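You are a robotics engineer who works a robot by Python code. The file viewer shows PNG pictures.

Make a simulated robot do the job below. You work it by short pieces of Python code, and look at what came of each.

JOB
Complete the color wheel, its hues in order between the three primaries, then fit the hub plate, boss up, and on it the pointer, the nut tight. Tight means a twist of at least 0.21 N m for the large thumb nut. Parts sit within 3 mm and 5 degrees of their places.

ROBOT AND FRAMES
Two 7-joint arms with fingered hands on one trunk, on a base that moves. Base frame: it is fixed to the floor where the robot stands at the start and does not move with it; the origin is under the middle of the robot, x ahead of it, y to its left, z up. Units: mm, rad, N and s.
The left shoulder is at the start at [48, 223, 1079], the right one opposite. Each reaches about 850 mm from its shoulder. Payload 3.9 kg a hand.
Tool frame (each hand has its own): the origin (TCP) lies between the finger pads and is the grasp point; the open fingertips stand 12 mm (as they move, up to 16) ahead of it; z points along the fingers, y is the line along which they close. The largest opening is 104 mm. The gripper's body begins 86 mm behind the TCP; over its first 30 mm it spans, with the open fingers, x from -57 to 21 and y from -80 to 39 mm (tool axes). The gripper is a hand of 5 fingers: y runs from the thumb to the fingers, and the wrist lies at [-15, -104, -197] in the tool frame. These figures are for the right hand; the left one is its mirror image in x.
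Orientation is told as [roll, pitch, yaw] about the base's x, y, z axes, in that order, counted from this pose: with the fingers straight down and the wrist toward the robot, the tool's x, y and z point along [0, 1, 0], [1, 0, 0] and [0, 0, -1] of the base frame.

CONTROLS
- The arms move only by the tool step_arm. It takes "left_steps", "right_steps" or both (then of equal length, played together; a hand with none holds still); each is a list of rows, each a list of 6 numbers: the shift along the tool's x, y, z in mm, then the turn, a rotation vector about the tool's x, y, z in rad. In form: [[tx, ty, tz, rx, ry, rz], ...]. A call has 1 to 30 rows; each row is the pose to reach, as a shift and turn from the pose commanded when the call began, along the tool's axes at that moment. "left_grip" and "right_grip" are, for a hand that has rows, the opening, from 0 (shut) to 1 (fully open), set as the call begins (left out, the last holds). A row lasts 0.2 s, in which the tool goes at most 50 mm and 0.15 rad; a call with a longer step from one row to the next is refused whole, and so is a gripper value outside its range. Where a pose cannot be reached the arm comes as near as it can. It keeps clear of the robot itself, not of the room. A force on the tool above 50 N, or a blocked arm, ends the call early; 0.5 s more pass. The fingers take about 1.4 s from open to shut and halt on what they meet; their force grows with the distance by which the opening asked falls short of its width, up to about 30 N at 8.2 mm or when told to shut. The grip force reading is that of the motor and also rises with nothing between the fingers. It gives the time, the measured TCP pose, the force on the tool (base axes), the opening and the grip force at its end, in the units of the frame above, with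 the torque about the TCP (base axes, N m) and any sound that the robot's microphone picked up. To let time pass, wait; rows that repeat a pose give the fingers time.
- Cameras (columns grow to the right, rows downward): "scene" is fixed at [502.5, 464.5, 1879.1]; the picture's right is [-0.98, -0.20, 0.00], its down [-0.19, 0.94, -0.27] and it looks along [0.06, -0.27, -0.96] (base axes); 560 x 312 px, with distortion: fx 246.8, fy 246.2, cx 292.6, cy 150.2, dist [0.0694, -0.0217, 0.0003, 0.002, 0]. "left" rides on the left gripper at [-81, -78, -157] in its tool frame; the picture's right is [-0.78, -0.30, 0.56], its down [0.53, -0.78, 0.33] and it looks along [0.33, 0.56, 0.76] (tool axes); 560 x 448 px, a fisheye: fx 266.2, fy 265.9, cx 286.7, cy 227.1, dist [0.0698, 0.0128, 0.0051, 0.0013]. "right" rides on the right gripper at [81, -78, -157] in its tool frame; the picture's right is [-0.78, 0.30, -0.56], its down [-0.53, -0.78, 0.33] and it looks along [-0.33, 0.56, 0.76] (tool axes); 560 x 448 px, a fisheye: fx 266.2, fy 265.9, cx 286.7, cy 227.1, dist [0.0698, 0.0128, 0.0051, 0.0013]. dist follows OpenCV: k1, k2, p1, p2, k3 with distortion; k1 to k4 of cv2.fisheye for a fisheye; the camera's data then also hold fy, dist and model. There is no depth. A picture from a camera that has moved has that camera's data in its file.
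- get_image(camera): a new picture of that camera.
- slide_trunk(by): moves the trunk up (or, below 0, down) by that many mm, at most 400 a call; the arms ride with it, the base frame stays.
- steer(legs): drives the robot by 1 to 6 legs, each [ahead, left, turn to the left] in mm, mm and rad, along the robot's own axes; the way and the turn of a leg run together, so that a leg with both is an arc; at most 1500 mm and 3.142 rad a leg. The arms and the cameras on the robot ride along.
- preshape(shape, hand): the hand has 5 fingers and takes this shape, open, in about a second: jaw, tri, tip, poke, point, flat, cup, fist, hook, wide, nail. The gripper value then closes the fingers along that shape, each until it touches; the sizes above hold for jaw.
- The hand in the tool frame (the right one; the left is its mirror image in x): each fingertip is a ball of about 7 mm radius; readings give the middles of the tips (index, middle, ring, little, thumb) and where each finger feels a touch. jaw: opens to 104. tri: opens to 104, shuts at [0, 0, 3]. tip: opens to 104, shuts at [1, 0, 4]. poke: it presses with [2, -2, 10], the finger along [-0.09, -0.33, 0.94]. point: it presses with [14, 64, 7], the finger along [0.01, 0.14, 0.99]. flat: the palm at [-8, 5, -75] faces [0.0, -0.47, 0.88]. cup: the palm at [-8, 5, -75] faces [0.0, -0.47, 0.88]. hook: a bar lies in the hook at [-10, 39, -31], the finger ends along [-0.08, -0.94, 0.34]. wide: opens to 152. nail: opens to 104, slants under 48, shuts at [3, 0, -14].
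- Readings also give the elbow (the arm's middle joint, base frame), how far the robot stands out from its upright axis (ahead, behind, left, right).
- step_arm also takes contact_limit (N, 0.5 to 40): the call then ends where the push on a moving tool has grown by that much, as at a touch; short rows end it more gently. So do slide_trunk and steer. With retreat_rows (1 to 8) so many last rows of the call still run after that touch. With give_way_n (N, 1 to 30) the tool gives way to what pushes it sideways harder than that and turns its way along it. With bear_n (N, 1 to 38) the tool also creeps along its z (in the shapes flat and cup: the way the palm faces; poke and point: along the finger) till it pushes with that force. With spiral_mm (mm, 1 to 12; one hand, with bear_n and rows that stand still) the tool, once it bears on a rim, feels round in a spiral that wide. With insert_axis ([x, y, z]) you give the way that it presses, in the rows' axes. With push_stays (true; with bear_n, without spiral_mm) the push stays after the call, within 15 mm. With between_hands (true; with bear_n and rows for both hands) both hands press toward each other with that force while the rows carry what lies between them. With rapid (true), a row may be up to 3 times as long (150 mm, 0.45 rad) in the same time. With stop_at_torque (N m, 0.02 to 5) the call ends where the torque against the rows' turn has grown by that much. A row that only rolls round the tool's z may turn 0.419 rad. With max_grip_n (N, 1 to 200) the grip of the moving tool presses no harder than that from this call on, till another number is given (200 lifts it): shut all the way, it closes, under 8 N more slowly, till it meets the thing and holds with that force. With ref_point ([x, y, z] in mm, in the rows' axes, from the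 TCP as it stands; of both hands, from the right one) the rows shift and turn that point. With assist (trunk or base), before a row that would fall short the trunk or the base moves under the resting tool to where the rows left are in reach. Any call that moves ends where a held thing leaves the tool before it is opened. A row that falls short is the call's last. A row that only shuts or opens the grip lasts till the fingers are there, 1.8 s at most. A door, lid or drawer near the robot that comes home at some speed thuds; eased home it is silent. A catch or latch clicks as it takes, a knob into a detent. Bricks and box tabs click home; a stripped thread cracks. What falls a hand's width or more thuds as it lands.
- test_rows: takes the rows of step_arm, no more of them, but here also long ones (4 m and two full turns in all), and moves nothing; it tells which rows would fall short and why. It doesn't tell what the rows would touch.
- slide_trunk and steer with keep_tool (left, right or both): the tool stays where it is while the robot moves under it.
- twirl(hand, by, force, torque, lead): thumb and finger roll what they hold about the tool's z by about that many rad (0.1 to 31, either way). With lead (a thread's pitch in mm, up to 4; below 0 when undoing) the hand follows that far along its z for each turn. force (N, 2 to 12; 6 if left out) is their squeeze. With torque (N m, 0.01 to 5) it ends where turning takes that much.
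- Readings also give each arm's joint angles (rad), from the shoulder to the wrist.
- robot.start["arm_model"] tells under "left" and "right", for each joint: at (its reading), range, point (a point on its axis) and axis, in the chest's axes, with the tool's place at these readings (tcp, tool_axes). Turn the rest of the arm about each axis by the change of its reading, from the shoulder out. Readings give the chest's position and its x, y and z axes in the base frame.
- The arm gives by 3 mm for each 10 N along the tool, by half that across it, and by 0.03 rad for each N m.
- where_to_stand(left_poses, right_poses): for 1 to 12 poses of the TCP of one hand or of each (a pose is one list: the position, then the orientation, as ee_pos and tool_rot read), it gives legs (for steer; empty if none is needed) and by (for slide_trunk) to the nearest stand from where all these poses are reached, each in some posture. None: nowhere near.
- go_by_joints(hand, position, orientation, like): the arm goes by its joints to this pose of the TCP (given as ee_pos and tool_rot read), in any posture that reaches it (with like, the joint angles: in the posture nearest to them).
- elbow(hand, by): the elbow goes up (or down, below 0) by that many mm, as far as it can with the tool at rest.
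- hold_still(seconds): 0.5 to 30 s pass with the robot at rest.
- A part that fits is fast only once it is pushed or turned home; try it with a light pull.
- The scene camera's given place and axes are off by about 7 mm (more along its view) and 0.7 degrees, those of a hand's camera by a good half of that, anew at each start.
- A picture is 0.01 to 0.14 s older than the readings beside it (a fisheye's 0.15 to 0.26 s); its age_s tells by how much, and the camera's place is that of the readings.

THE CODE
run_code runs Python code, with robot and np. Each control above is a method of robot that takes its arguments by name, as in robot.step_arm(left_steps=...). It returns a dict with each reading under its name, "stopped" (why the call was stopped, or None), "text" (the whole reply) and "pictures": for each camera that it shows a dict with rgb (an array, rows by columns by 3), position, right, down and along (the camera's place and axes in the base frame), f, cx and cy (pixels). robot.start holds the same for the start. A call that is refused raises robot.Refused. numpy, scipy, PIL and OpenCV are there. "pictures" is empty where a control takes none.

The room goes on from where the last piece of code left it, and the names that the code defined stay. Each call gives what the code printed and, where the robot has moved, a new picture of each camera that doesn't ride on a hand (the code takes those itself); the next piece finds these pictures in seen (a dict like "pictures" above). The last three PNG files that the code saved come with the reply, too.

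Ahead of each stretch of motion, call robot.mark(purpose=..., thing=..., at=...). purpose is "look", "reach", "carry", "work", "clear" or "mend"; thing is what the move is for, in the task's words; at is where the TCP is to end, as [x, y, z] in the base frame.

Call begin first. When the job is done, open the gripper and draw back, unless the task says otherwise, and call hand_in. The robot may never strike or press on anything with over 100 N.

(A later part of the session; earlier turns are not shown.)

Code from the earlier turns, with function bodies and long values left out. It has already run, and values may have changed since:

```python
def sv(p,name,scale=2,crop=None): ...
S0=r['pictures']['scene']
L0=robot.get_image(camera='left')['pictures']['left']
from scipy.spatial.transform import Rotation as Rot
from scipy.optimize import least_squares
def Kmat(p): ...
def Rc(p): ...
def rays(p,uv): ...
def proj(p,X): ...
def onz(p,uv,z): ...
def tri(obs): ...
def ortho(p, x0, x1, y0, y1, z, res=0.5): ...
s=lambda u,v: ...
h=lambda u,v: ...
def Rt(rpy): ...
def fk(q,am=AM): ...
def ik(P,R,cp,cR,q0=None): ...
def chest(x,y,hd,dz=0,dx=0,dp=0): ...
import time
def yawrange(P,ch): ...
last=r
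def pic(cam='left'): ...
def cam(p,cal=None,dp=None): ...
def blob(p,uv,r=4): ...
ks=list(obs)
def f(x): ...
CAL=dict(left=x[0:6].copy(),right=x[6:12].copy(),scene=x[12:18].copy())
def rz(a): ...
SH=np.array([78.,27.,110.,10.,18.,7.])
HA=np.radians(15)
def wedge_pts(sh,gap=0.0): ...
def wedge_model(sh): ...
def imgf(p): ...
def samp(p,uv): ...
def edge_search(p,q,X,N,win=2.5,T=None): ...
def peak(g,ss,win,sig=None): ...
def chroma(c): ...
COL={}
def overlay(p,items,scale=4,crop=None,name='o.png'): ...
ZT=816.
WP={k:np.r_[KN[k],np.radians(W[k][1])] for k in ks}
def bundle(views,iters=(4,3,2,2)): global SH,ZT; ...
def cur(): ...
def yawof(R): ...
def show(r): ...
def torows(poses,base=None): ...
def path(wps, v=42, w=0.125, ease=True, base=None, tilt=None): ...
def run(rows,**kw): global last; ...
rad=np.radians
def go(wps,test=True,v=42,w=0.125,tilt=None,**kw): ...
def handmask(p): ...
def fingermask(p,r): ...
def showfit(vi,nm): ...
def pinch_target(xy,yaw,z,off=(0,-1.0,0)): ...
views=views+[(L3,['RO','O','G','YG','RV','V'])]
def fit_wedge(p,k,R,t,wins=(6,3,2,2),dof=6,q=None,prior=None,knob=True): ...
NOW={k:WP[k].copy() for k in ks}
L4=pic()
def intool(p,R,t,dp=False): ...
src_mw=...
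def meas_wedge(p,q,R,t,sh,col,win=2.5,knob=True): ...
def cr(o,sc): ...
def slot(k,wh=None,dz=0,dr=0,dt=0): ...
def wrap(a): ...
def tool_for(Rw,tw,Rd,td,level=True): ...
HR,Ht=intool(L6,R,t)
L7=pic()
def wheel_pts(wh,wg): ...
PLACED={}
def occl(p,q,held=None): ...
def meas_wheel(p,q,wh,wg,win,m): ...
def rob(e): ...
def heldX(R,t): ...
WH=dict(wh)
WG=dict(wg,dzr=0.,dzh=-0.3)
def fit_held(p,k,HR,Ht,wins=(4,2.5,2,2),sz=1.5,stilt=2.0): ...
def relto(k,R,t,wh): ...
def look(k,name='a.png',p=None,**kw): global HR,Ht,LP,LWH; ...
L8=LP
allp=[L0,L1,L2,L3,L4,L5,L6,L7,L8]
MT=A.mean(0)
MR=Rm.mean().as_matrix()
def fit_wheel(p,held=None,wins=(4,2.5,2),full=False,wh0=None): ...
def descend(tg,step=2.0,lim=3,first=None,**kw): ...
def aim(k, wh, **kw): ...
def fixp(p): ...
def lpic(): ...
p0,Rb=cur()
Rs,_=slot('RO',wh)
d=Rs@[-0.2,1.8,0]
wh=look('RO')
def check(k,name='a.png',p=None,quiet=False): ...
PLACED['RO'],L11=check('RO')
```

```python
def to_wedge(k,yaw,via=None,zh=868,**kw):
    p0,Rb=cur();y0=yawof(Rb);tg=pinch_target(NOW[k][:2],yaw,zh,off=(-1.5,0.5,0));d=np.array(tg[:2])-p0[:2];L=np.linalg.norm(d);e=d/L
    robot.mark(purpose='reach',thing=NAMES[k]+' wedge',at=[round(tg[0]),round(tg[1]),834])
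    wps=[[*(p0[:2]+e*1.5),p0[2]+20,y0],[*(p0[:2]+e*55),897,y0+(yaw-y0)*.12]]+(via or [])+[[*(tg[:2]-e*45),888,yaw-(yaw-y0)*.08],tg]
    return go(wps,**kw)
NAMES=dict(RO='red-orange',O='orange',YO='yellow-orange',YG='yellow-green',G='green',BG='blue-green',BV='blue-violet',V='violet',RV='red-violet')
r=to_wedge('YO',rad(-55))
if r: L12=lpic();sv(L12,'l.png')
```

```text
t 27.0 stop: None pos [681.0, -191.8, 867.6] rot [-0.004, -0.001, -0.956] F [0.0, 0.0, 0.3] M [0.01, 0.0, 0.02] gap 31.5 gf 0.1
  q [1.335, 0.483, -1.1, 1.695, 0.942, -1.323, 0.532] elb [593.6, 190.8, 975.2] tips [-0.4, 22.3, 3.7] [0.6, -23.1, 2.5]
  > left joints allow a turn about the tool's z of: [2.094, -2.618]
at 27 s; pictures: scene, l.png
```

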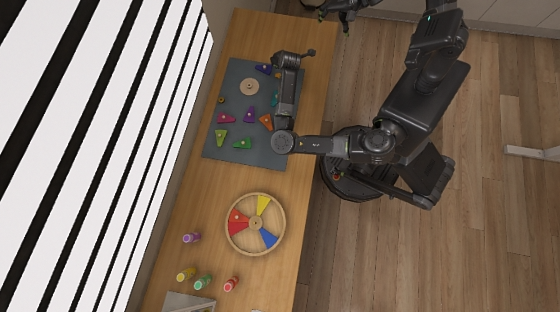

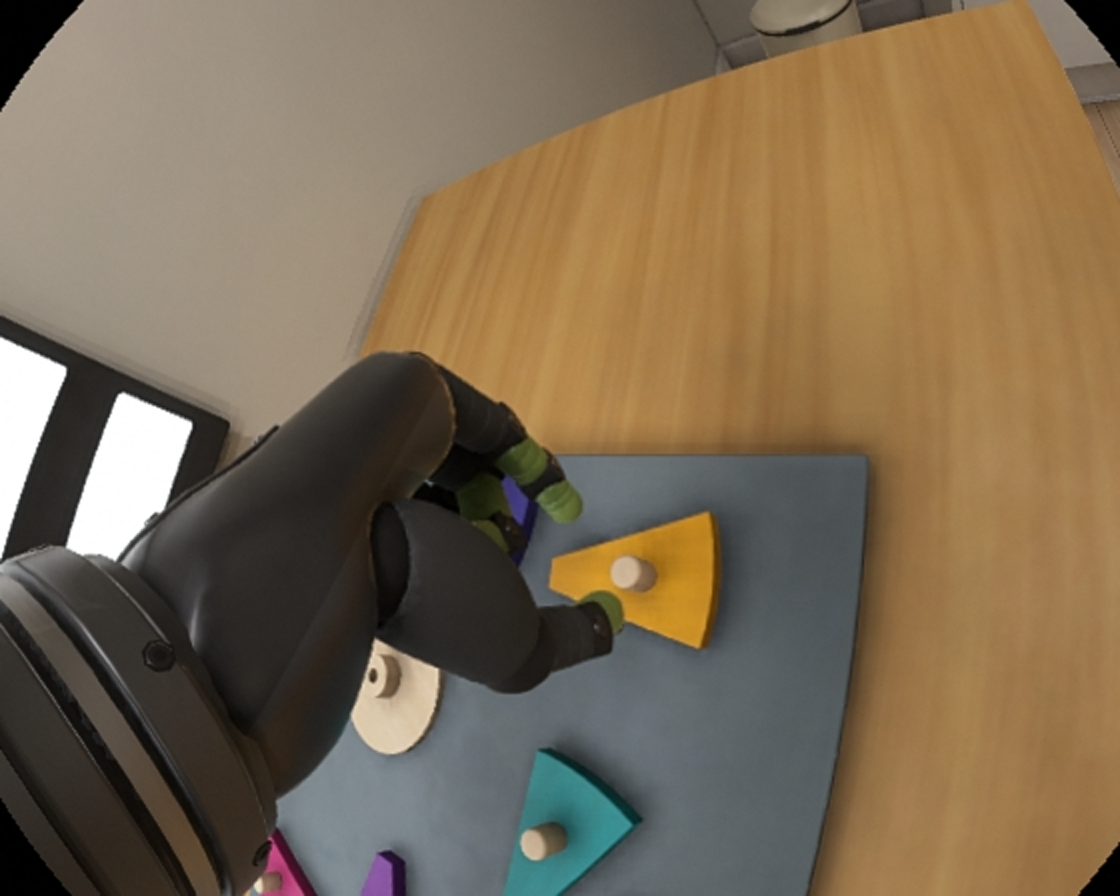

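```python
def wedge_pts(sh,gap=0.0):
    rk,ri,ro,th,kh,kr=sh[:6];ha=rad(sh[6]) if len(sh)>6 else HA;P=[];N=[]
    ts=np.linspace(.06,.94,16)
    for sg in (1,-1):
        d=np.array([np.cos(ha),sg*np.sin(ha),0]);n=np.array([-np.sin(ha),sg*np.cos(ha),0])
        P.append(d*(ri+ts*(ro-ri))[:,None]);N.append(np.tile(n,(16,1)))
    a=np.linspace(-.82,.82,11)*ha;n=np.c_[np.cos(a),np.sin(a),0*a];P.append(n*ro);N.append(n)
    P.append(np.c_[np.full(3,ri),np.array([-3.3,0,3.3]),np.zeros(3)]);N.append(np.tile([-1.,0,0],(3,1)))
    return np.concatenate(P)-[rk,0,0],np.concatenate(N)
SH=np.r_[SH[:6],15.]
WK=list(WG)
def bundle2(mv,wv,iters=(3,2,2)):
    # mv: mat views [(p,keys)], wv: wheel views [(p,heldpts,[placed keys seen free])]
    global SH,ZT,WH,WG
    ps=[p for p,_ in mv]+[p for p,_,_ in wv];pk=list(PLACED)
    for win in iters:
        M=[];MW=[];MP=[]
        for vi,(p,kk) in enumerate(mv):
            q=cam(p)
            for k in kk:
                m=meas_wedge(p,q,rz(WP[k][2]),np.r_[WP[k][:2],ZT],SH,COL[k],win)
                if len(m[0])>8: M.append((vi,k,m))
        for vi,(p,hx,kk) in enumerate(wv):
            q=cam(p);MW.append((vi+len(mv),meas_wheel(p,q,WH,WG,win,occl(p,q,hx))))
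            for k in kk:
                R,t=slot(k,dr=PLACED[k][0],dt=PLACED[k][1]);MP.append((vi+len(mv),k,meas_wedge(p,q,R@rz(PLACED[k][2]),t,SH,COL[k],win)))
        o=63+3*len(pk)
        def un(x): return dict(c=x[53:55],z=x[55],ph=x[56],rk=x[57]),dict(zip(WK,x[58:63]))
        def f(x):
            global SH
            SH=x[19:26];cal=dict(left=x[0:6],right=x[6:12],scene=x[12:18]);P,_=wedge_model(SH);dp=x[o:].reshape(-1,6)
            qs=[cam(p,cal[p['cam']],dp[i]) for i,p in enumerate(ps)];out=[];wh,wg=un(x);XW=wheel_pts(wh,wg)[0]
            for vi,k,(idx,u,n,w) in M:
                j=26+3*ks.index(k);X=P[idx]@rz(x[j+2]).T+[x[j],x[j+1],x[18]];out.append(rob(np.sum((proj(qs[vi],X)-u)*n,1)*w/.5)*.7)
            for vi,(idx,u,n,w) in MW: out.append(rob(np.sum((proj(qs[vi],XW[idx])-u)*n,1)*w/.5)*.7)
            for vi,k,(idx,u,n,w) in MP:
                a=x[63+3*pk.index(k):][:3];R,t=slot(k,wh,dr=a[0],dt=a[1]);out.append(rob(np.sum((proj(qs[vi],P[idx]@(R@rz(a[2])).T+t)-u)*n,1)*w/.5)*.7)
            out+= [x[0:3]/2.5,x[3:6]/4.5,x[6:9]/2.5,x[9:12]/4.5,x[12:15]/np.array([4,4,8]),x[15:18]/8,(dp/[.7,.7,.5,1.5,1.5,1.5]).ravel(),(x[63:o]-x0[63:o])*.1]
            return np.concatenate(out)
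        x0=np.r_[CAL['left'],CAL['right'],CAL['scene'],ZT,SH,np.ravel([WP[k] for k in ks]),WH['c'],WH['z'],WH['ph'],WH['rk'],[WG[k] for k in WK],np.ravel([PLACED[k] for k in pk]),np.ravel([p.get('dp',np.zeros(6)) for p in ps])]
        sol=least_squares(f,x0,max_nfev=8,x_scale='jac');x=sol.x
        CAL.update(left=x[0:6].copy(),right=x[6:12].copy(),scene=x[12:18].copy());ZT=x[18];SH=x[19:26].copy();WH,WG=un(x.copy())
        for i,k in enumerate(ks): WP[k]=x[26+3*i:29+3*i].copy()
        for i,k in enumerate(pk): PLACED[k]=x[63+3*i:66+3*i].copy()
        for i,p in enumerate(ps): p['dp']=x[o+6*i:o+6+6*i].copy()
    cov=np.linalg.pinv(sol.jac.T@sol.jac)
    print('cal',x[:18].reshape(3,6).round(1),'sd',np.sqrt(np.diag(cov))[:6].round(1),'ZT',ZT.round(1),np.sqrt(cov[18,18]).round(1),'SH',SH.round(2),'rms',np.sqrt(np.mean(sol.fun**2)).round(3),len(sol.fun))
    print(x[o:].reshape(-1,6).round(1));print({k:np.round(v,3) for k,v in WH.items()},{k:round(v,2) for k,v in WG.items()},{k:v.round(3) for k,v in PLACED.items()})
    return M
hx=lambda p:heldX(Rt(p['rpy'])@HR,p['tcp']+Rt(p['rpy'])@Ht)
WH=dict(c=np.array([659.8,500.5]),z=833.,ph=rad(23.45),rk=78.4)
L0['mask']=handmask(L0);fingermask(L0,robot.start)
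mv=[v for v in views if v[0] is not S0]+[(L4,['O','G','YG','RV','V']),(L12,['YO','BG'])]
L11w=dict(L11)
wv=[(L7,hx(L7),[]),(L8,hx(L8),[]),(L11,heldX(*slot('RO')),['RO'])]
t0=time.time();M=bundle2(mv,wv,(4,2.5,2));print(time.time()-t0)
for k in ks: print(k,WP[k][:2].round(1),np.degrees(WP[k][2]).round(1))
```

```text
cal [[ 0.2 -0.7  3.7  1.6 -2.6  3.5]
 [ 1.7  2.1 -3.4 -1.6 -2.2  2.1]
 [-0.  -0.  -0.   0.   0.  -0. ]] sd [1.1 0.8 1.5 1.5 1.2 1.6] ZT 819.1 1.9 SH [ 76.07  27.26 107.88   7.97  15.51   6.54  15.02] rms 0.253 3673
[[-0.2  0.4 -0.1 -0.3 -0.1  0.4]
 [-0.2 -0.2  0.1 -0.2 -0.2  0.1]
 [-0.5 -0.2 -0.2  0.2  0.5 -0.6]
 [-0.   0.1  0.   0.7 -0.  -0.2]
 [ 0.   0.  -0.9  1.2 -0.1 -0.4]
 [-0.4 -0.8  0.4  0.2 -0.6  1.1]
 [ 0.8  0.9  0.5 -0.2 -0.1 -0.8]
 [ 0.5 -0.2 -0.   0.  -0.   0. ]
 [ 0.3 -0.4 -0.7 -0.9 -0.1  0.4]
 [ 0.4 -0.2  1.1  0.8  0.8 -0. ]
 [-0.7  0.6 -0.4  0.7 -0.1 -0.4]]
{'c': array([661.098, 499.796]), 'z': np.float64(832.552), 'ph': np.float64(0.406), 'rk': np.float64(78.423)} {'ri': np.float64(111.36), 'ro': np.float64(122.39), 'rh': np.float64(28.09), 'dzr': np.float64(-0.63), 'dzh': np.float64(-1.08)} {'RO': array([-1.13 , -0.041,  0.002])}
10.754833936691284
RO [690.9 201.8] 57.5
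O [716.2  56. ] -51.4
YO [ 680.1 -192. ] -174.2
YG [905.1 166. ] -81.2
G [794.4 180. ] -159.3
BG [695.7 -71.2] -105.8
BV [ 785.2 -212.1] 176.7
V [799.7  43.3] 91.9
RV [910.4  77.6] 1.1
at 27 s; pictures: none, as the robot has not moved
```

```python
CAL['scene']=np.array([-0.4,-1.8,8.7,-2.4,-6.1,10.])
for k in ks:
    if k!='RO': NOW[k]=WP[k].copy()
def locate(k,p=None,name=None,wins=(6,3,2,2)):
    p=lpic() if p is None else p;p.pop('dp',None)
    R,t,inf=fit_wedge(p,k,rz(NOW[k][2]),[*NOW[k][:2],ZT],dof=4,wins=wins);Rw,tw=intool(p,R,t)
    print(k,'at',t.round(1),'in tool',tw.round(1),inf['n'],inf['rms'],inf['sd'])
    if name: overlay(p,[(inf['m'],(255,255,255)),(inf['u'],(0,0,255))],4,crop=[200,170,460,400],name=name)
    ok=inf['n']>=30 and inf['rms']<.6 and abs(t[2]-ZT)<3.5
    if ok: NOW[k]=np.r_[t[:2],np.arctan2(R[1,0],R[0,0])]
    return ok,Rw,tw
GR=np.array([-1.3,0.6,14.2])
def pick(k,yaw):
    global HR,Ht
    ok,Rw,tw=locate(k,name='a.png')
    if not ok: print('LOST');return False
    p0,Rb=cur();t=p0+Rb@tw;tg=t-Rt([0,0,yaw])@GR
    go([[*(tg[:2]),(p0[2]+tg[2])/2,yaw],[*tg,yaw]],v=17,test=False)
    ok,Rw,tw=locate(k,name='a.png')
    if not ok: print('LOST');return False
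    d=tw-GR
    if abs(d[0])>2.0 or abs(d[1])>4 or d[2]>2 or d[2]<-2.2:
        run([[*d,0,0,0]]);ok,Rw,tw=locate(k,name='a.png');d=tw-GR
        if not ok or abs(d[0])>2.2: print('OFF');return False
    run([[0]*6],left_grip=0.0,max_grip_n=12)
    p=lpic();HR,Ht,ih=fit_held(p,k,Rw,np.r_[GR[:2],tw[2]],sz=.4,stilt=.7,wins=(6,3,2,2));print('held',Ht.round(1),HR[:,2].round(3),ih['n'],ih['rms'])
    overlay(p,[(ih['m'],(255,255,255)),(ih['u'],(0,0,255))],4,crop=[200,170,460,400],name='a.png')
    return ih['n']>20 and 9<last['left_finger_gap']<16
print(pick('YO',rad(-55)))
```

```text
YO at [ 679.5 -191.8  819.2] in tool [-1.  -0.9 48.4] 65 0.33 [0.24 0.08 0.45 0.31]
t 28.4 stop: None pos [681.5, -189.5, 834.4] rot [0.002, -0.003, -0.956] F [-0.6, 0.2, -0.5] M [-0.02, -0.02, -0.03] gap 31.5 gf 0.1
  q [1.272, 0.494, -1.124, 1.696, 0.883, -1.267, 0.532] elb [587.6, 194.7, 960.4] tips [-0.4, 22.3, 3.7] [0.6, -23.1, 2.5]
  > left joints allow a turn about the tool's z of: [2.094, -2.793]
YO at [ 680.  -192.1  817.8] in tool [-2.8  1.2 16.6] 56 0.47 [0.25 0.09 0.42 0.33]
t 28.9 stop: None pos [680.0, -190.5, 832.5] rot [0.002, -0.003, -0.956] F [0.0, -0.2, 1.1] M [-0.03, -0.04, -0.01] gap 31.5 gf 0.1
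  q [1.269, 0.492, -1.126, 1.696, 0.878, -1.265, 0.536] elb [583.4, 197.7, 959.8] tips [-0.4, 22.3, 3.7] [0.6, -23.1, 2.5]
  > left joints allow a turn about the tool's z of: [2.094, -2.793]
YO at [ 678.1 -192.9  818.8] in tool [-2.9  0.8 13.7] 54 0.38 [0.25 0.09 0.42 0.35]
t 30.4 stop: None pos [679.9, -190.5, 832.4] rot [0.002, -0.003, -0.956] F [-0.8, 0.9, 0.1] M [0.02, 0.02, -0.01] gap 10.9 gf 12.1
  q [1.269, 0.492, -1.126, 1.696, 0.878, -1.265, 0.536] elb [583.4, 197.7, 959.8] tips [-1.2, 9.9, 4.6] [0.3, -13.3, 2.4]
  > left_mean force: [0.07, 0.02, 0.14]
  > left_touch: [[-1.2, 6.3, 4.0], -, -, -, [0.3, -8.0, 3.0]]
  > left joints allow a turn about the tool's z of: [2.094, -2.793]
held [-1.4 -1.1 13.1] [ 0.014 -0.004 -1.   ] 38 0.62
True
at 30 s; pictures: scene, a.png
```

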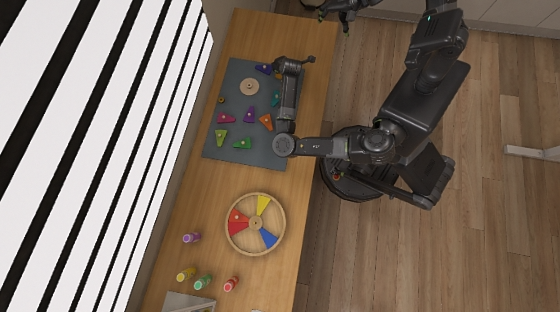

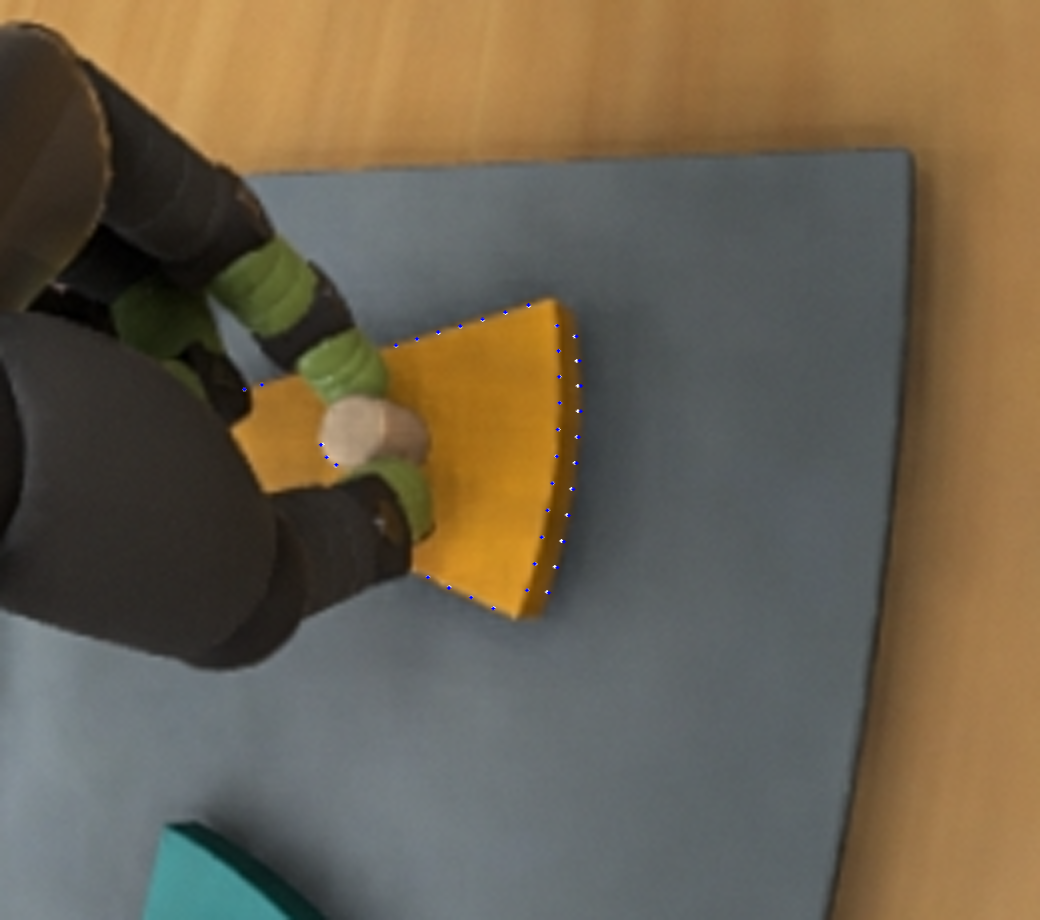

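```python
src_mw=src_mw.replace("g=np.where(bot[:,None],gc,g)","hv=np.array(col,float)-np.mean(col);hv/=np.linalg.norm(hv);go_=np.maximum(-gaussian_filter(pr@hv,(0,1.6),order=(0,1))*4*2,0);wide=np.r_[np.zeros(nb,bool),sidew>3.0,np.zeros(16,bool)];g=np.where(wide[:,None],go_,np.where(bot[:,None],gc,g))").replace("np.where(bot[idx],.5,1.)","np.where(bot[idx],.4,1.)")
exec(src_mw)
def fit_held(p,k,HR,Ht,wins=(4,2.5,2,2),sz=0.7,stilt=1.2,ref=None):
    q=cam(p);P,_=wedge_model(SH);Rr=Rt(p['rpy']);hR=HR.copy();ht=Ht.copy();zr=Ht[2] if ref is None else ref
    for win in wins:
        idx,u,n,w=meas_wedge(p,q,Rr@hR,p['tcp']+Rr@ht,SH,COL[k],win)
        un=lambda x:(Rot.from_rotvec(x[3:]/100).as_matrix()@hR,ht+x[:3])
        def f(x):
            a,b=un(x);e=np.sum((proj(q,(P[idx]@a.T+b)@Rr.T+p['tcp'])-u)*n,1)*w/.5
            return np.r_[rob(e),(b[:2]-[-1.5,0])/1.5,(b[2]-zr)/sz,a[:2,2]/rad(stilt)]
        sol=least_squares(f,np.zeros(6));hR,ht=un(sol.x)
    sd=np.sqrt(np.diag(np.linalg.pinv(sol.jac.T@sol.jac)))
    return hR,ht,dict(n=len(idx),rms=np.sqrt(np.mean(sol.fun**2)).round(2),sd=sd.round(2),u=u,m=proj(q,(P[idx]@hR.T+ht)@Rr.T+p['tcp']))
p=lpic();HR,Ht,ih=fit_held(p,'YO',HR,Ht,sz=.5,stilt=.7,ref=13.7);print(Ht.round(1),HR[:,2].round(3),ih['n'],ih['rms']);HZ=Ht[2]
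def carry(k,dt=0.,via=None,dz=13.5,lead=60,**kw):
    tg,_=tool_for(HR,Ht,*slot(k,dz=dz,dr=-0.4,dt=dt));p0,Rb=cur();y0=yawof(Rb)
    robot.mark(purpose='carry',thing=NAMES[k]+' wedge',at=[round(tg[0]),round(tg[1]),847])
    d=np.array(tg[:2])-p0[:2];e=d/np.linalg.norm(d);dy=tg[3]-y0
    wps=[[*(p0[:2]+e*2),p0[2]+24,y0],[*(p0[:2]+e*60),900,y0+dy*.13]]+(via or [])+[[*(tg[:2]-e*lead),903,tg[3]-dy*.1],[*(tg[:2]-e*3),tg[2]+18,tg[3]],tg]
    print(np.round(tg,2));return go(wps,**kw)
if carry('YO',dt=0.6):
    wh=look('YO',ref=HZ);sv(LP,'l.png')
```

```text
[-1.3 -0.9 13.2] [ 0.008 -0.    -1.   ] 38 0.43
[691.91 429.85 859.21   0.96]
t 35.4 stop: None pos [694.8, 429.0, 861.2] rot [-0.001, -0.006, 0.952] F [0.7, 0.3, 0.0] M [0.03, -0.01, -0.03] gap 9.2 gf 11.7
  q [0.979, 1.855, -1.059, 1.97, 1.0, -1.339, 1.686] elb [357.4, 491.3, 1134.8] tips [-2.0, 9.6, 3.5] [-2.2, -13.3, 2.9]
  > left_touch: [[-0.7, 6.2, 4.5], -, -, -, [-1.7, -7.7, 2.8]]
  > left joints allow a turn about the tool's z of: [4.014, -0.873]
held [-1.9 -0.5 13.1] 39 0.4 [0.27 0.23 0.52 1.21 1.7  0.75] | wheel [660.8 498.7] 832.8 23.05 182 0.57
   rel to slot (out,ccw,up) [ 1.05  4.64 15.31] rpy deg [-0.2 -0.9  1. ]
at 35 s; pictures: scene, a.png, l.png
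```

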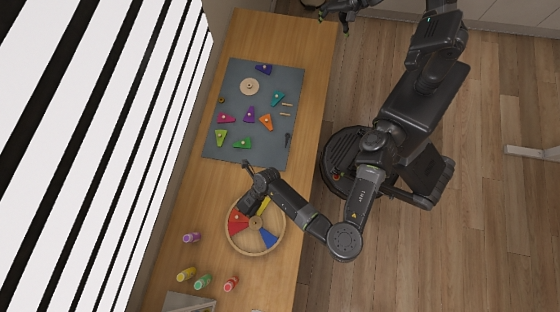

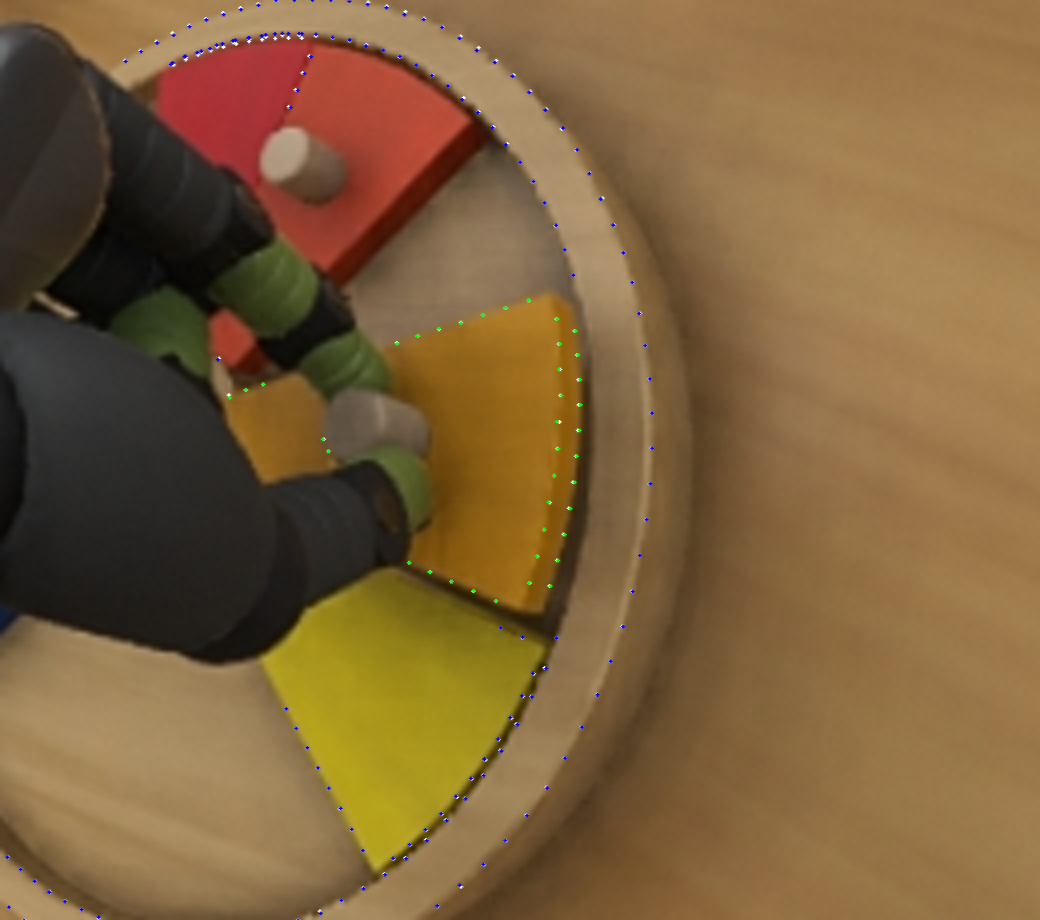

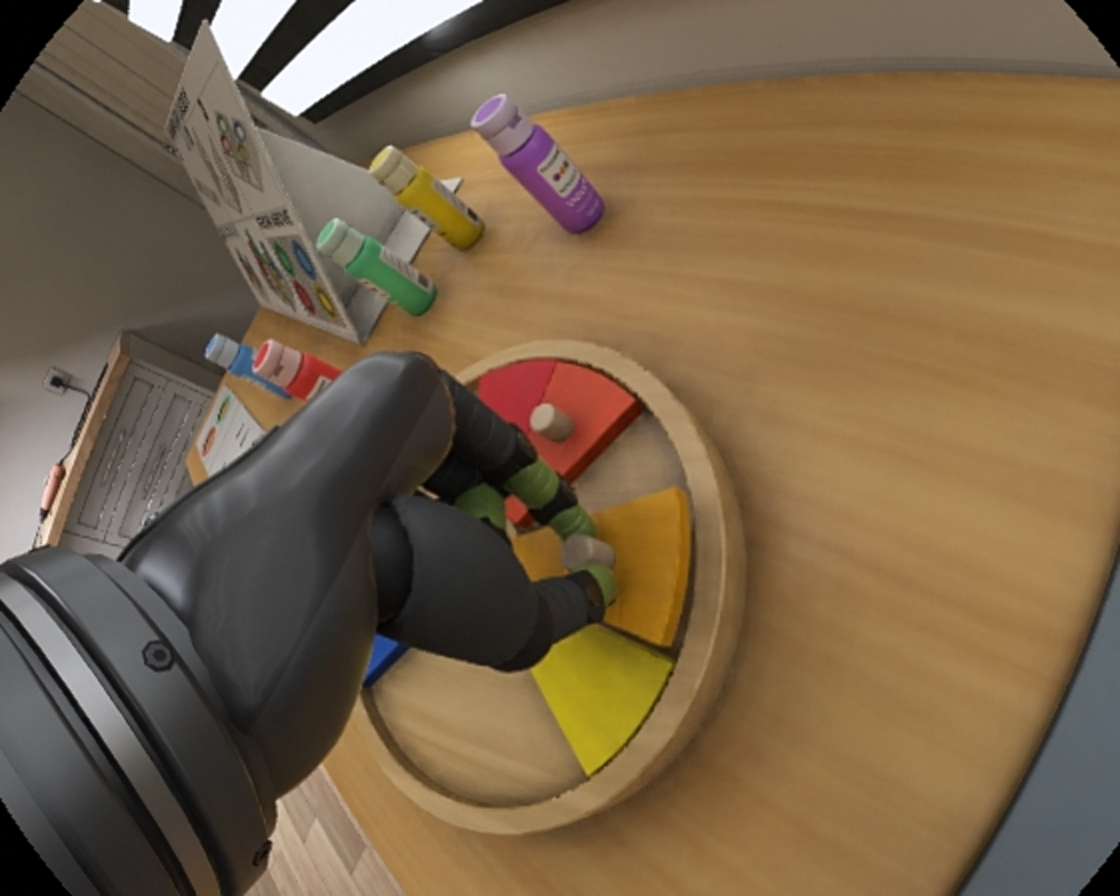

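```python
def align(k,wh,dt,dz=11.0,dr=-0.45):
    tg=aim(k,wh,dz=dz,dr=dr,dt=dt);p0,Rb=cur();R=rz(tg[3]-yawof(Rb))@Rb;d=np.array(tg[:3])-p0
    run(torows([(p0+d*[.75,.75,.5],R),(p0+d,R)]))
    return look(k,ref=HZ)
def err(k,wh):
    p0,Rb=cur();return relto(k,Rb@HR,p0+Rb@Ht,wh)
wh=align('YO',wh,0.6)
d,e=err('YO',wh)
if abs(d[0]+.45)<1.3 and abs(d[1]-.6)<1.8:
    descend(aim('YO',wh,dz=-1.0,dr=-0.45,dt=0.4),lim=2.5)
    wh=look('YO',ref=HZ,name='b.png')
```

```text
t 36.1 stop: None pos [690.5, 428.4, 856.1] rot [-0.002, -0.003, 0.934] F [0.2, 0.6, 0.2] M [-0.03, 0.01, 0.01] gap 9.1 gf 11.6
  q [0.974, 1.871, -1.082, 1.988, 0.991, -1.309, 1.693] elb [357.8, 493.1, 1134.9] tips [-2.0, 9.6, 3.5] [-2.2, -13.3, 2.9]
  > left_touch: [[-1.0, 6.2, 3.2], -, -, -, [-1.4, -6.6, 3.1]]
  > left joints allow a turn about the tool's z of: [0.873, -0.873]
held [-2.5 -0.4 13.1] 39 0.5 [0.26 0.25 0.56 1.25 1.66 0.76] | wheel [659.7 500. ] 830.7 23.11 182 0.59
   rel to slot (out,ccw,up) [ 1.91  1.15 12.26] rpy deg [-0.4 -0.5  2.8]
at 36 s; pictures: scene, a.png
```

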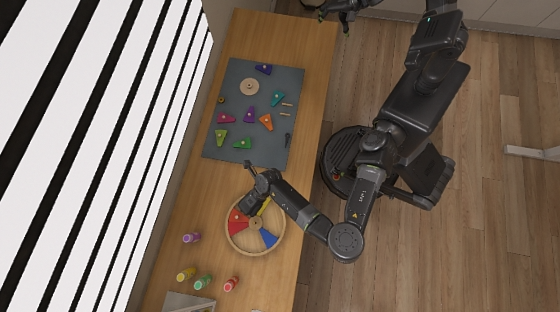

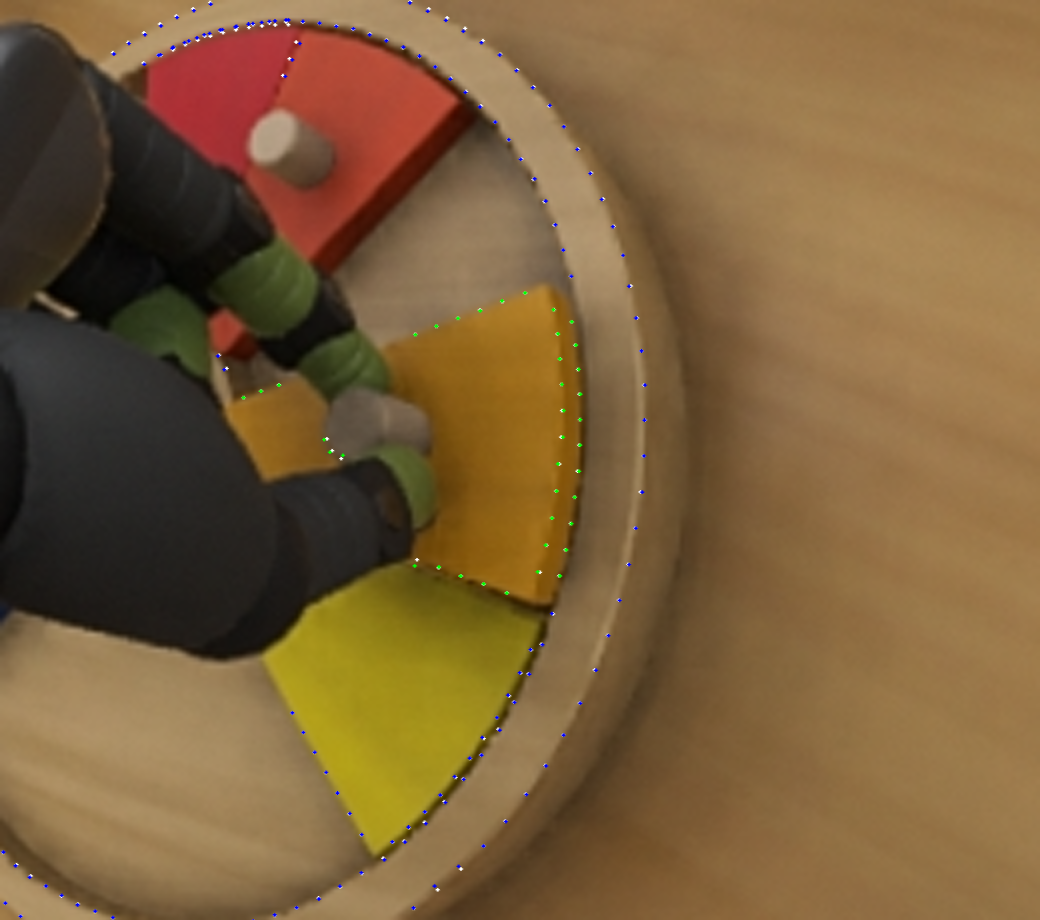

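```python
wh=align('YO',wh,0.6,dz=10.3)
d,e=err('YO',wh)
if abs(d[0]+.45)<1.3 and abs(d[1]-.6)<1.8 and abs(e[2])<2:
    descend(aim('YO',wh,dz=-1.0,dr=-0.45,dt=0.4),lim=2.5)
    wh=look('YO',ref=HZ,name='b.png')
```

```text
t 36.8 stop: None pos [689.1, 431.2, 855.3] rot [-0.003, -0.003, 0.886] F [0.3, 0.4, 0.4] M [-0.01, 0.0, 0.01] gap 9.1 gf 12.3
  q [0.97, 1.892, -1.1, 1.991, 0.991, -1.251, 1.655] elb [353.4, 493.7, 1140.3] tips [-2.0, 9.6, 3.5] [-2.2, -13.3, 2.9]
  > left_touch: [[-1.3, 5.5, 4.5], -, -, -, [-1.8, -6.5, 3.0]]
  > left joints allow a turn about the tool's z of: [0.873, -1.047]
held [-2.5 -0.4 13. ] 37 0.42 [0.26 0.25 0.55 1.27 1.68 0.76] | wheel [661.6 501.4] 832.6 22.86 182 0.59
   rel to slot (out,ccw,up) [-0.63 -1.12  9.64] rpy deg [-0.2 -0.6 -0.4]
t 38.3 stop: stopped in row 5 (left hand): the force on the tool changed by as much as was asked; the commanded pose now lies on the row's line, as far along as the tool got pos [690.6, 431.0, 848.1] rot [0.0, -0.004, 0.893] F [1.8, -1.1, 0.7] M [0.01, -0.05, -0.05] gap 8.8 gf 11.9
  q [0.963, 1.881, -1.107, 1.984, 0.981, -1.25, 1.67] elb [355.3, 491.8, 1139.0] tips [-2.0, 9.6, 3.5] [-2.2, -13.3, 2.9]
  > left_touch: [[-1.7, 5.5, 4.0], -, -, -, [-2.1, -6.9, 3.8]]
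  > left joints allow a turn about the tool's z of: [0.873, -1.047]
  > stopped in row 5 (left hand): the force on the tool changed by as much as was asked; the commanded pose now lies on the row's line, as far along as the tool got
held [-2.4 -0.9 12.7] 27 0.75 [0.31 0.28 0.57 1.5  1.9  0.91] | wheel [661.3 501.1] 831.9 23.01 174 0.59
   rel to slot (out,ccw,up) [-0.05  0.16  3.51] rpy deg [ 1.9  1.3 -1.7]
at 38 s; pictures: scene, a.png, b.png
```

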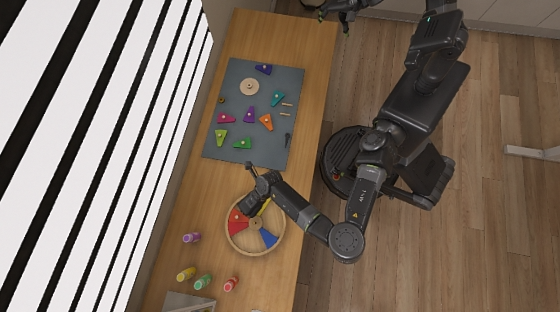

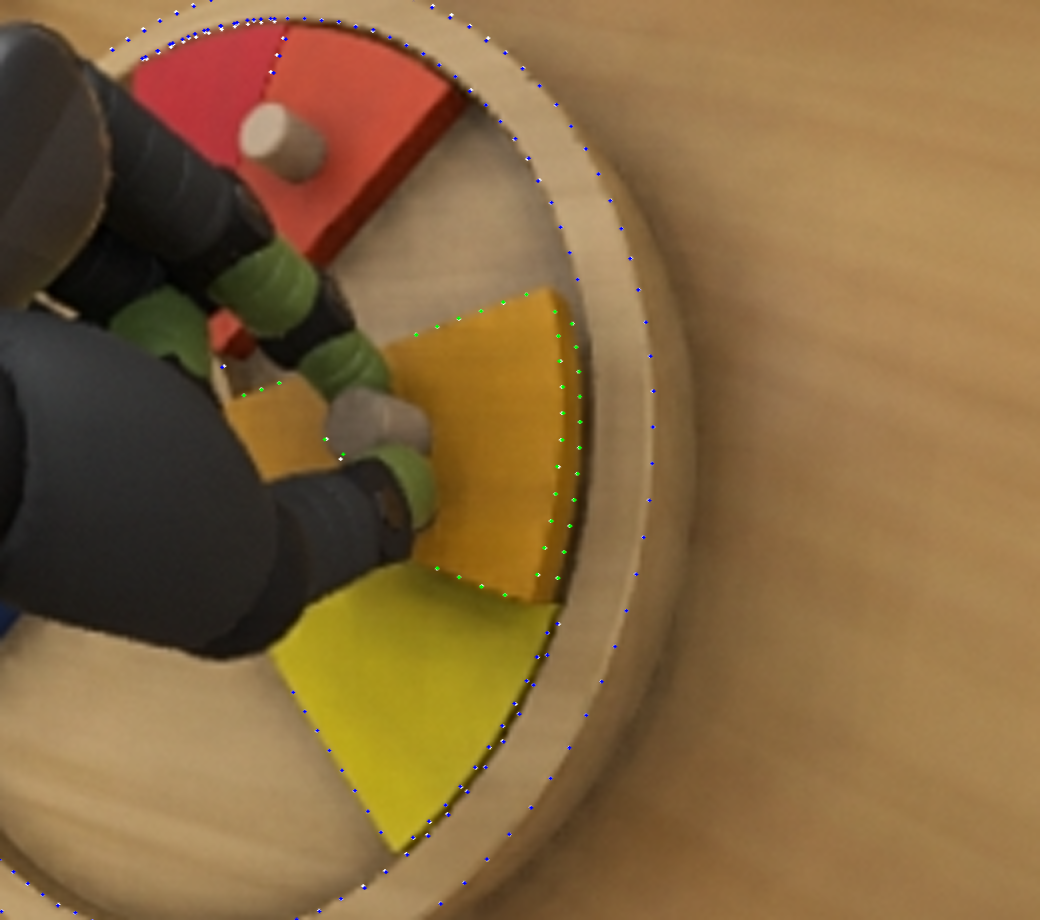

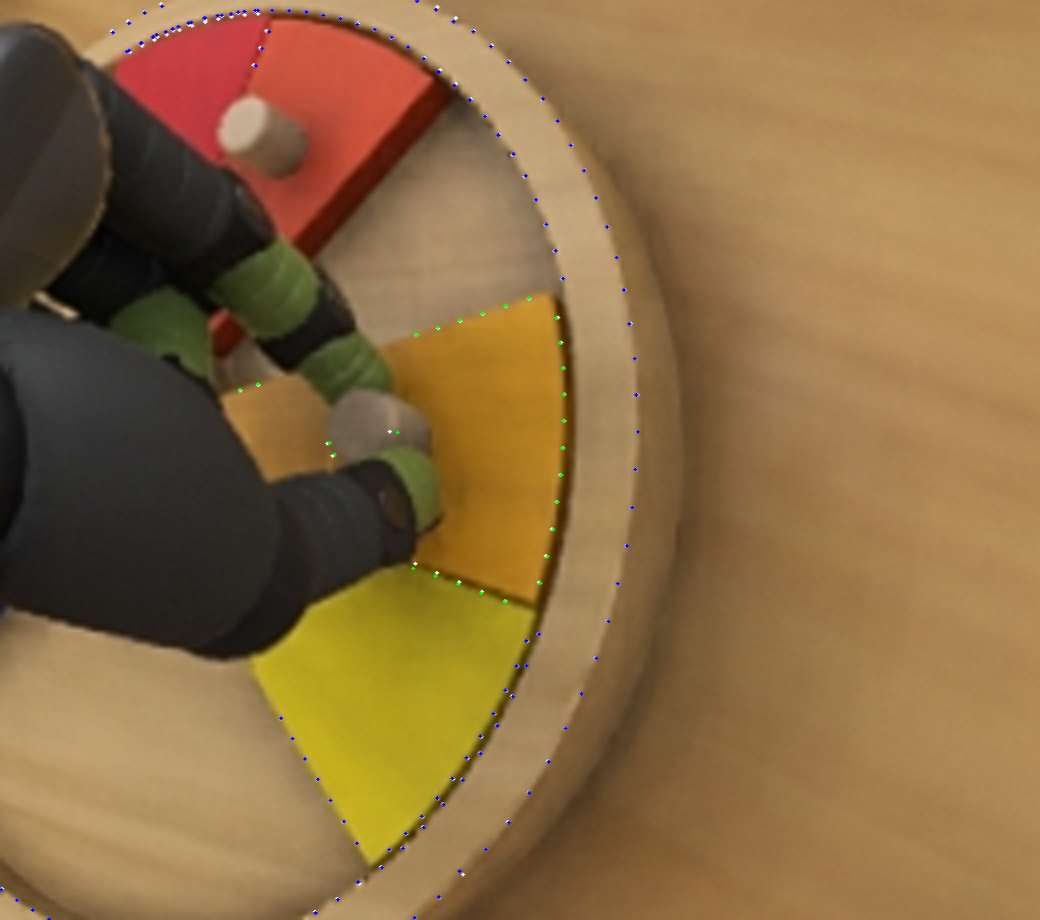

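```python
p=LP;Rr=Rt(p['rpy'])
for st in (1.2,8):
    a,b,ih=fit_held(p,'YO',HR,Ht,stilt=st,ref=HZ,sz=.7);print(b.round(1),[x.round(1) for x in relto('YO',Rr@a,p['tcp']+Rr@b,wh)],ih['n'],ih['rms'],ih['sd'])
R,t=slot('YO',wh)
overlay(p,[(proj(cam(p),heldX(R,t)[:46]),(255,255,255)),(proj(cam(p),heldX(Rr@a,p['tcp']+Rr@b)[np.r_[0:46,92:108]]),(0,0,255))],8,crop=[230,220,360,335],name='a.png')
```

```text
[-2.5 -1.  12.6] [array([-0. ,  0.1,  3.6]), array([ 1.9,  1.2, -1.7])] 26 0.7 [0.3  0.28 0.56 1.51 1.9  0.91]
[-2.1 -0.9 12.9] [array([-0.4,  0.3,  3.3]), array([ 4.1,  2.1, -1.9])] 28 0.56 [0.46 0.27 0.6  1.96 4.82 1.84]
at 38 s; pictures: a.png
```

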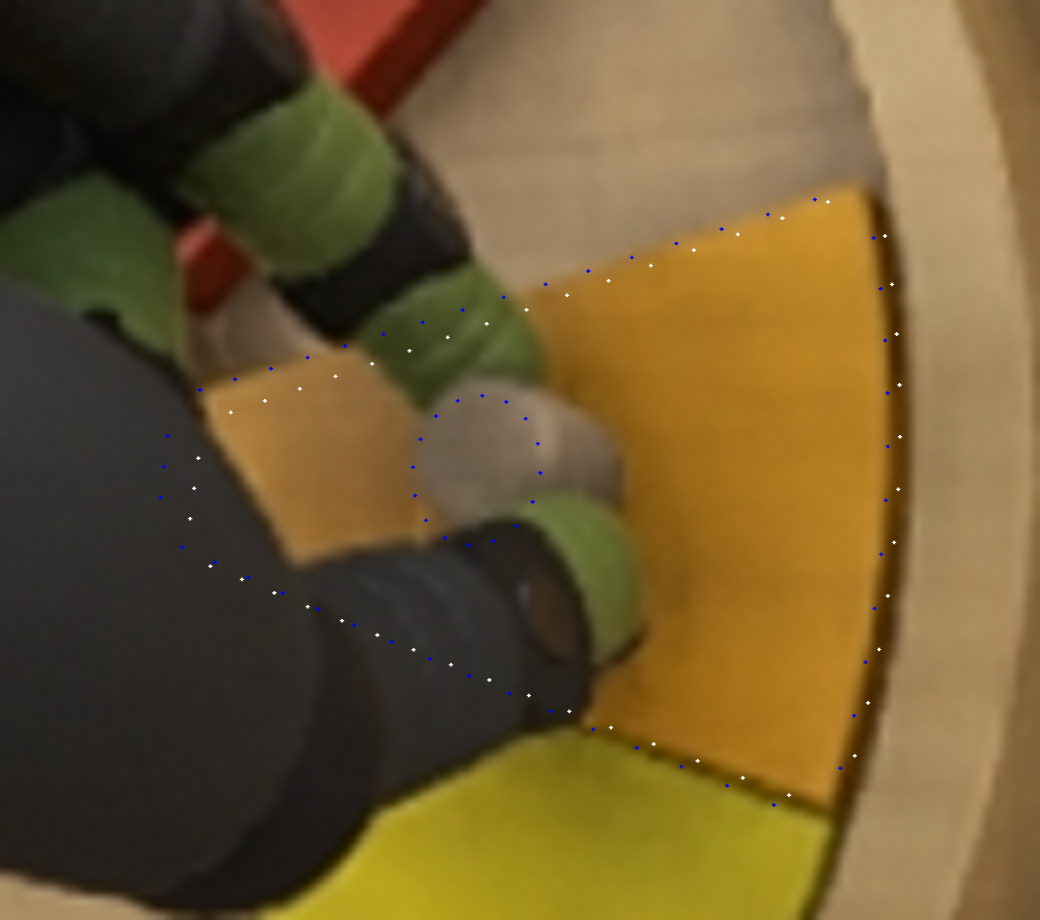

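```python
def nudge(k,out,ccw,dn,da=0,n=2,**kw):
    p0,Rb=cur();Rs,_=slot(k);d=Rs@[out,ccw,0]
    return run(torows([(p0+d*min(1,(i+1)/max(n-1,1))-[0,0,dn*(i+1)/n],rz(rad(da))@Rb) for i in range(n)]),**kw)
robot.mark(purpose='work',thing='yellow-orange wedge',at=[691,430,846])
nudge('YO',1.4,0.2,2.0,da=0.8)
wh=look('YO',ref=HZ,name=None,stilt=4);p=LP;Rr=Rt(p['rpy']);R,t=slot('YO',wh)
overlay(p,[(proj(cam(p),heldX(R,t)[np.r_[0:46,92:108]]),(255,255,255))],8,crop=[230,220,360,335],name='a.png')
```

```text
t 38.9 stop: None pos [690.8, 430.6, 848.0] rot [-0.004, -0.001, 0.903] F [1.4, -1.8, 2.7] M [0.01, 0.01, -0.02] gap 8.9 gf 12.0
  q [0.963, 1.878, -1.105, 1.984, 0.981, -1.257, 1.679] elb [359.8, 493.0, 1136.8] tips [-1.1, 9.5, 4.2] [-2.2, -13.3, 2.9]
  > left_touch: [[-0.6, 5.6, 3.8], -, -, -, [-2.3, -7.9, 3.1]]
  > left joints allow a turn about the tool's z of: [0.873, -1.047]
held [-1.9 -0.8 13. ] 28 0.54 [0.39 0.26 0.61 1.88 3.88 1.52] | wheel [661.2 500.7] 831.8 23.39 176 0.56
   rel to slot (out,ccw,up) [-0.46  0.07  3.24] rpy deg [ 3.3  1.8 -1.9]
at 39 s; pictures: scene, a.png
```

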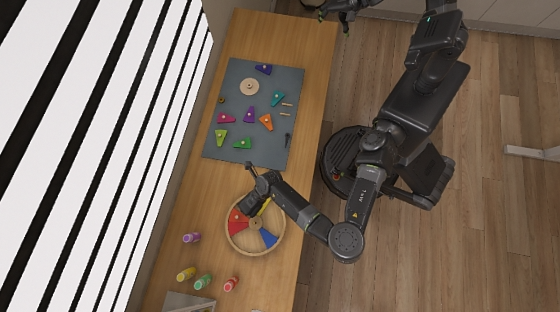

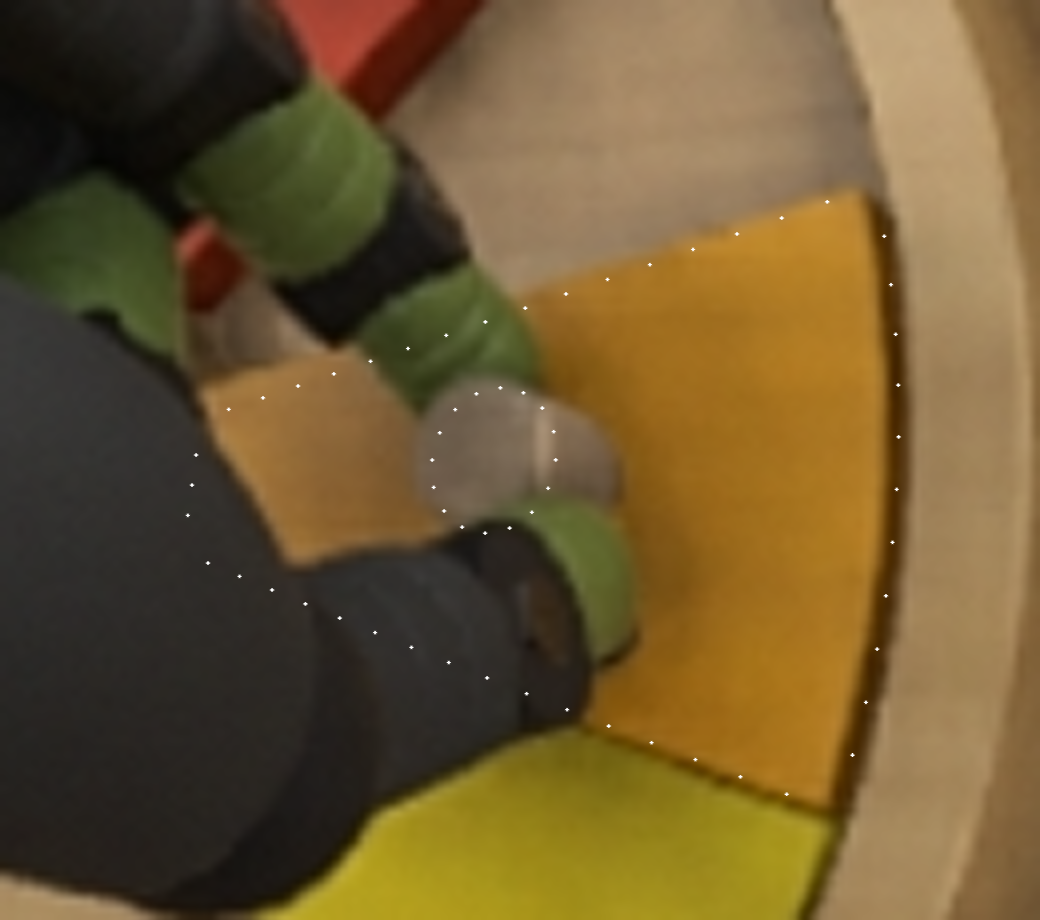

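```python
nudge('YO',2.4,0.3,0.3,n=3)
wh=look('YO',ref=HZ,name=None,stilt=4);p=LP;Rr=Rt(p['rpy']);R,t=slot('YO',wh)
overlay(p,[(proj(cam(p),heldX(R,t)[np.r_[0:46,92:108]]),(255,255,255))],8,crop=[230,220,360,335],name='a.png')
```

```text
t 39.6 stop: None pos [690.7, 429.0, 848.2] rot [-0.002, -0.003, 0.905] F [0.1, -0.8, 3.9] M [0.01, -0.03, -0.03] gap 9.0 gf 11.6
  q [0.963, 1.871, -1.101, 1.983, 0.979, -1.265, 1.679] elb [361.6, 491.2, 1135.3] tips [-1.1, 9.5, 4.2] [-0.9, -12.5, 3.2]
  > left_touch: [[-1.3, 5.4, 4.3], -, -, -, [-1.4, -8.0, 2.5]]
  > left joints allow a turn about the tool's z of: [0.873, -1.047]
held [-1.5 -0.8 13. ] 27 0.57 [0.45 0.28 0.55 1.83 4.07 1.56] | wheel [660.7 499.8] 832.2 23.2 173 0.6
   rel to slot (out,ccw,up) [0.08 0.33 3.02] rpy deg [ 4.1  0.6 -2.2]
at 40 s; pictures: scene, a.png
```

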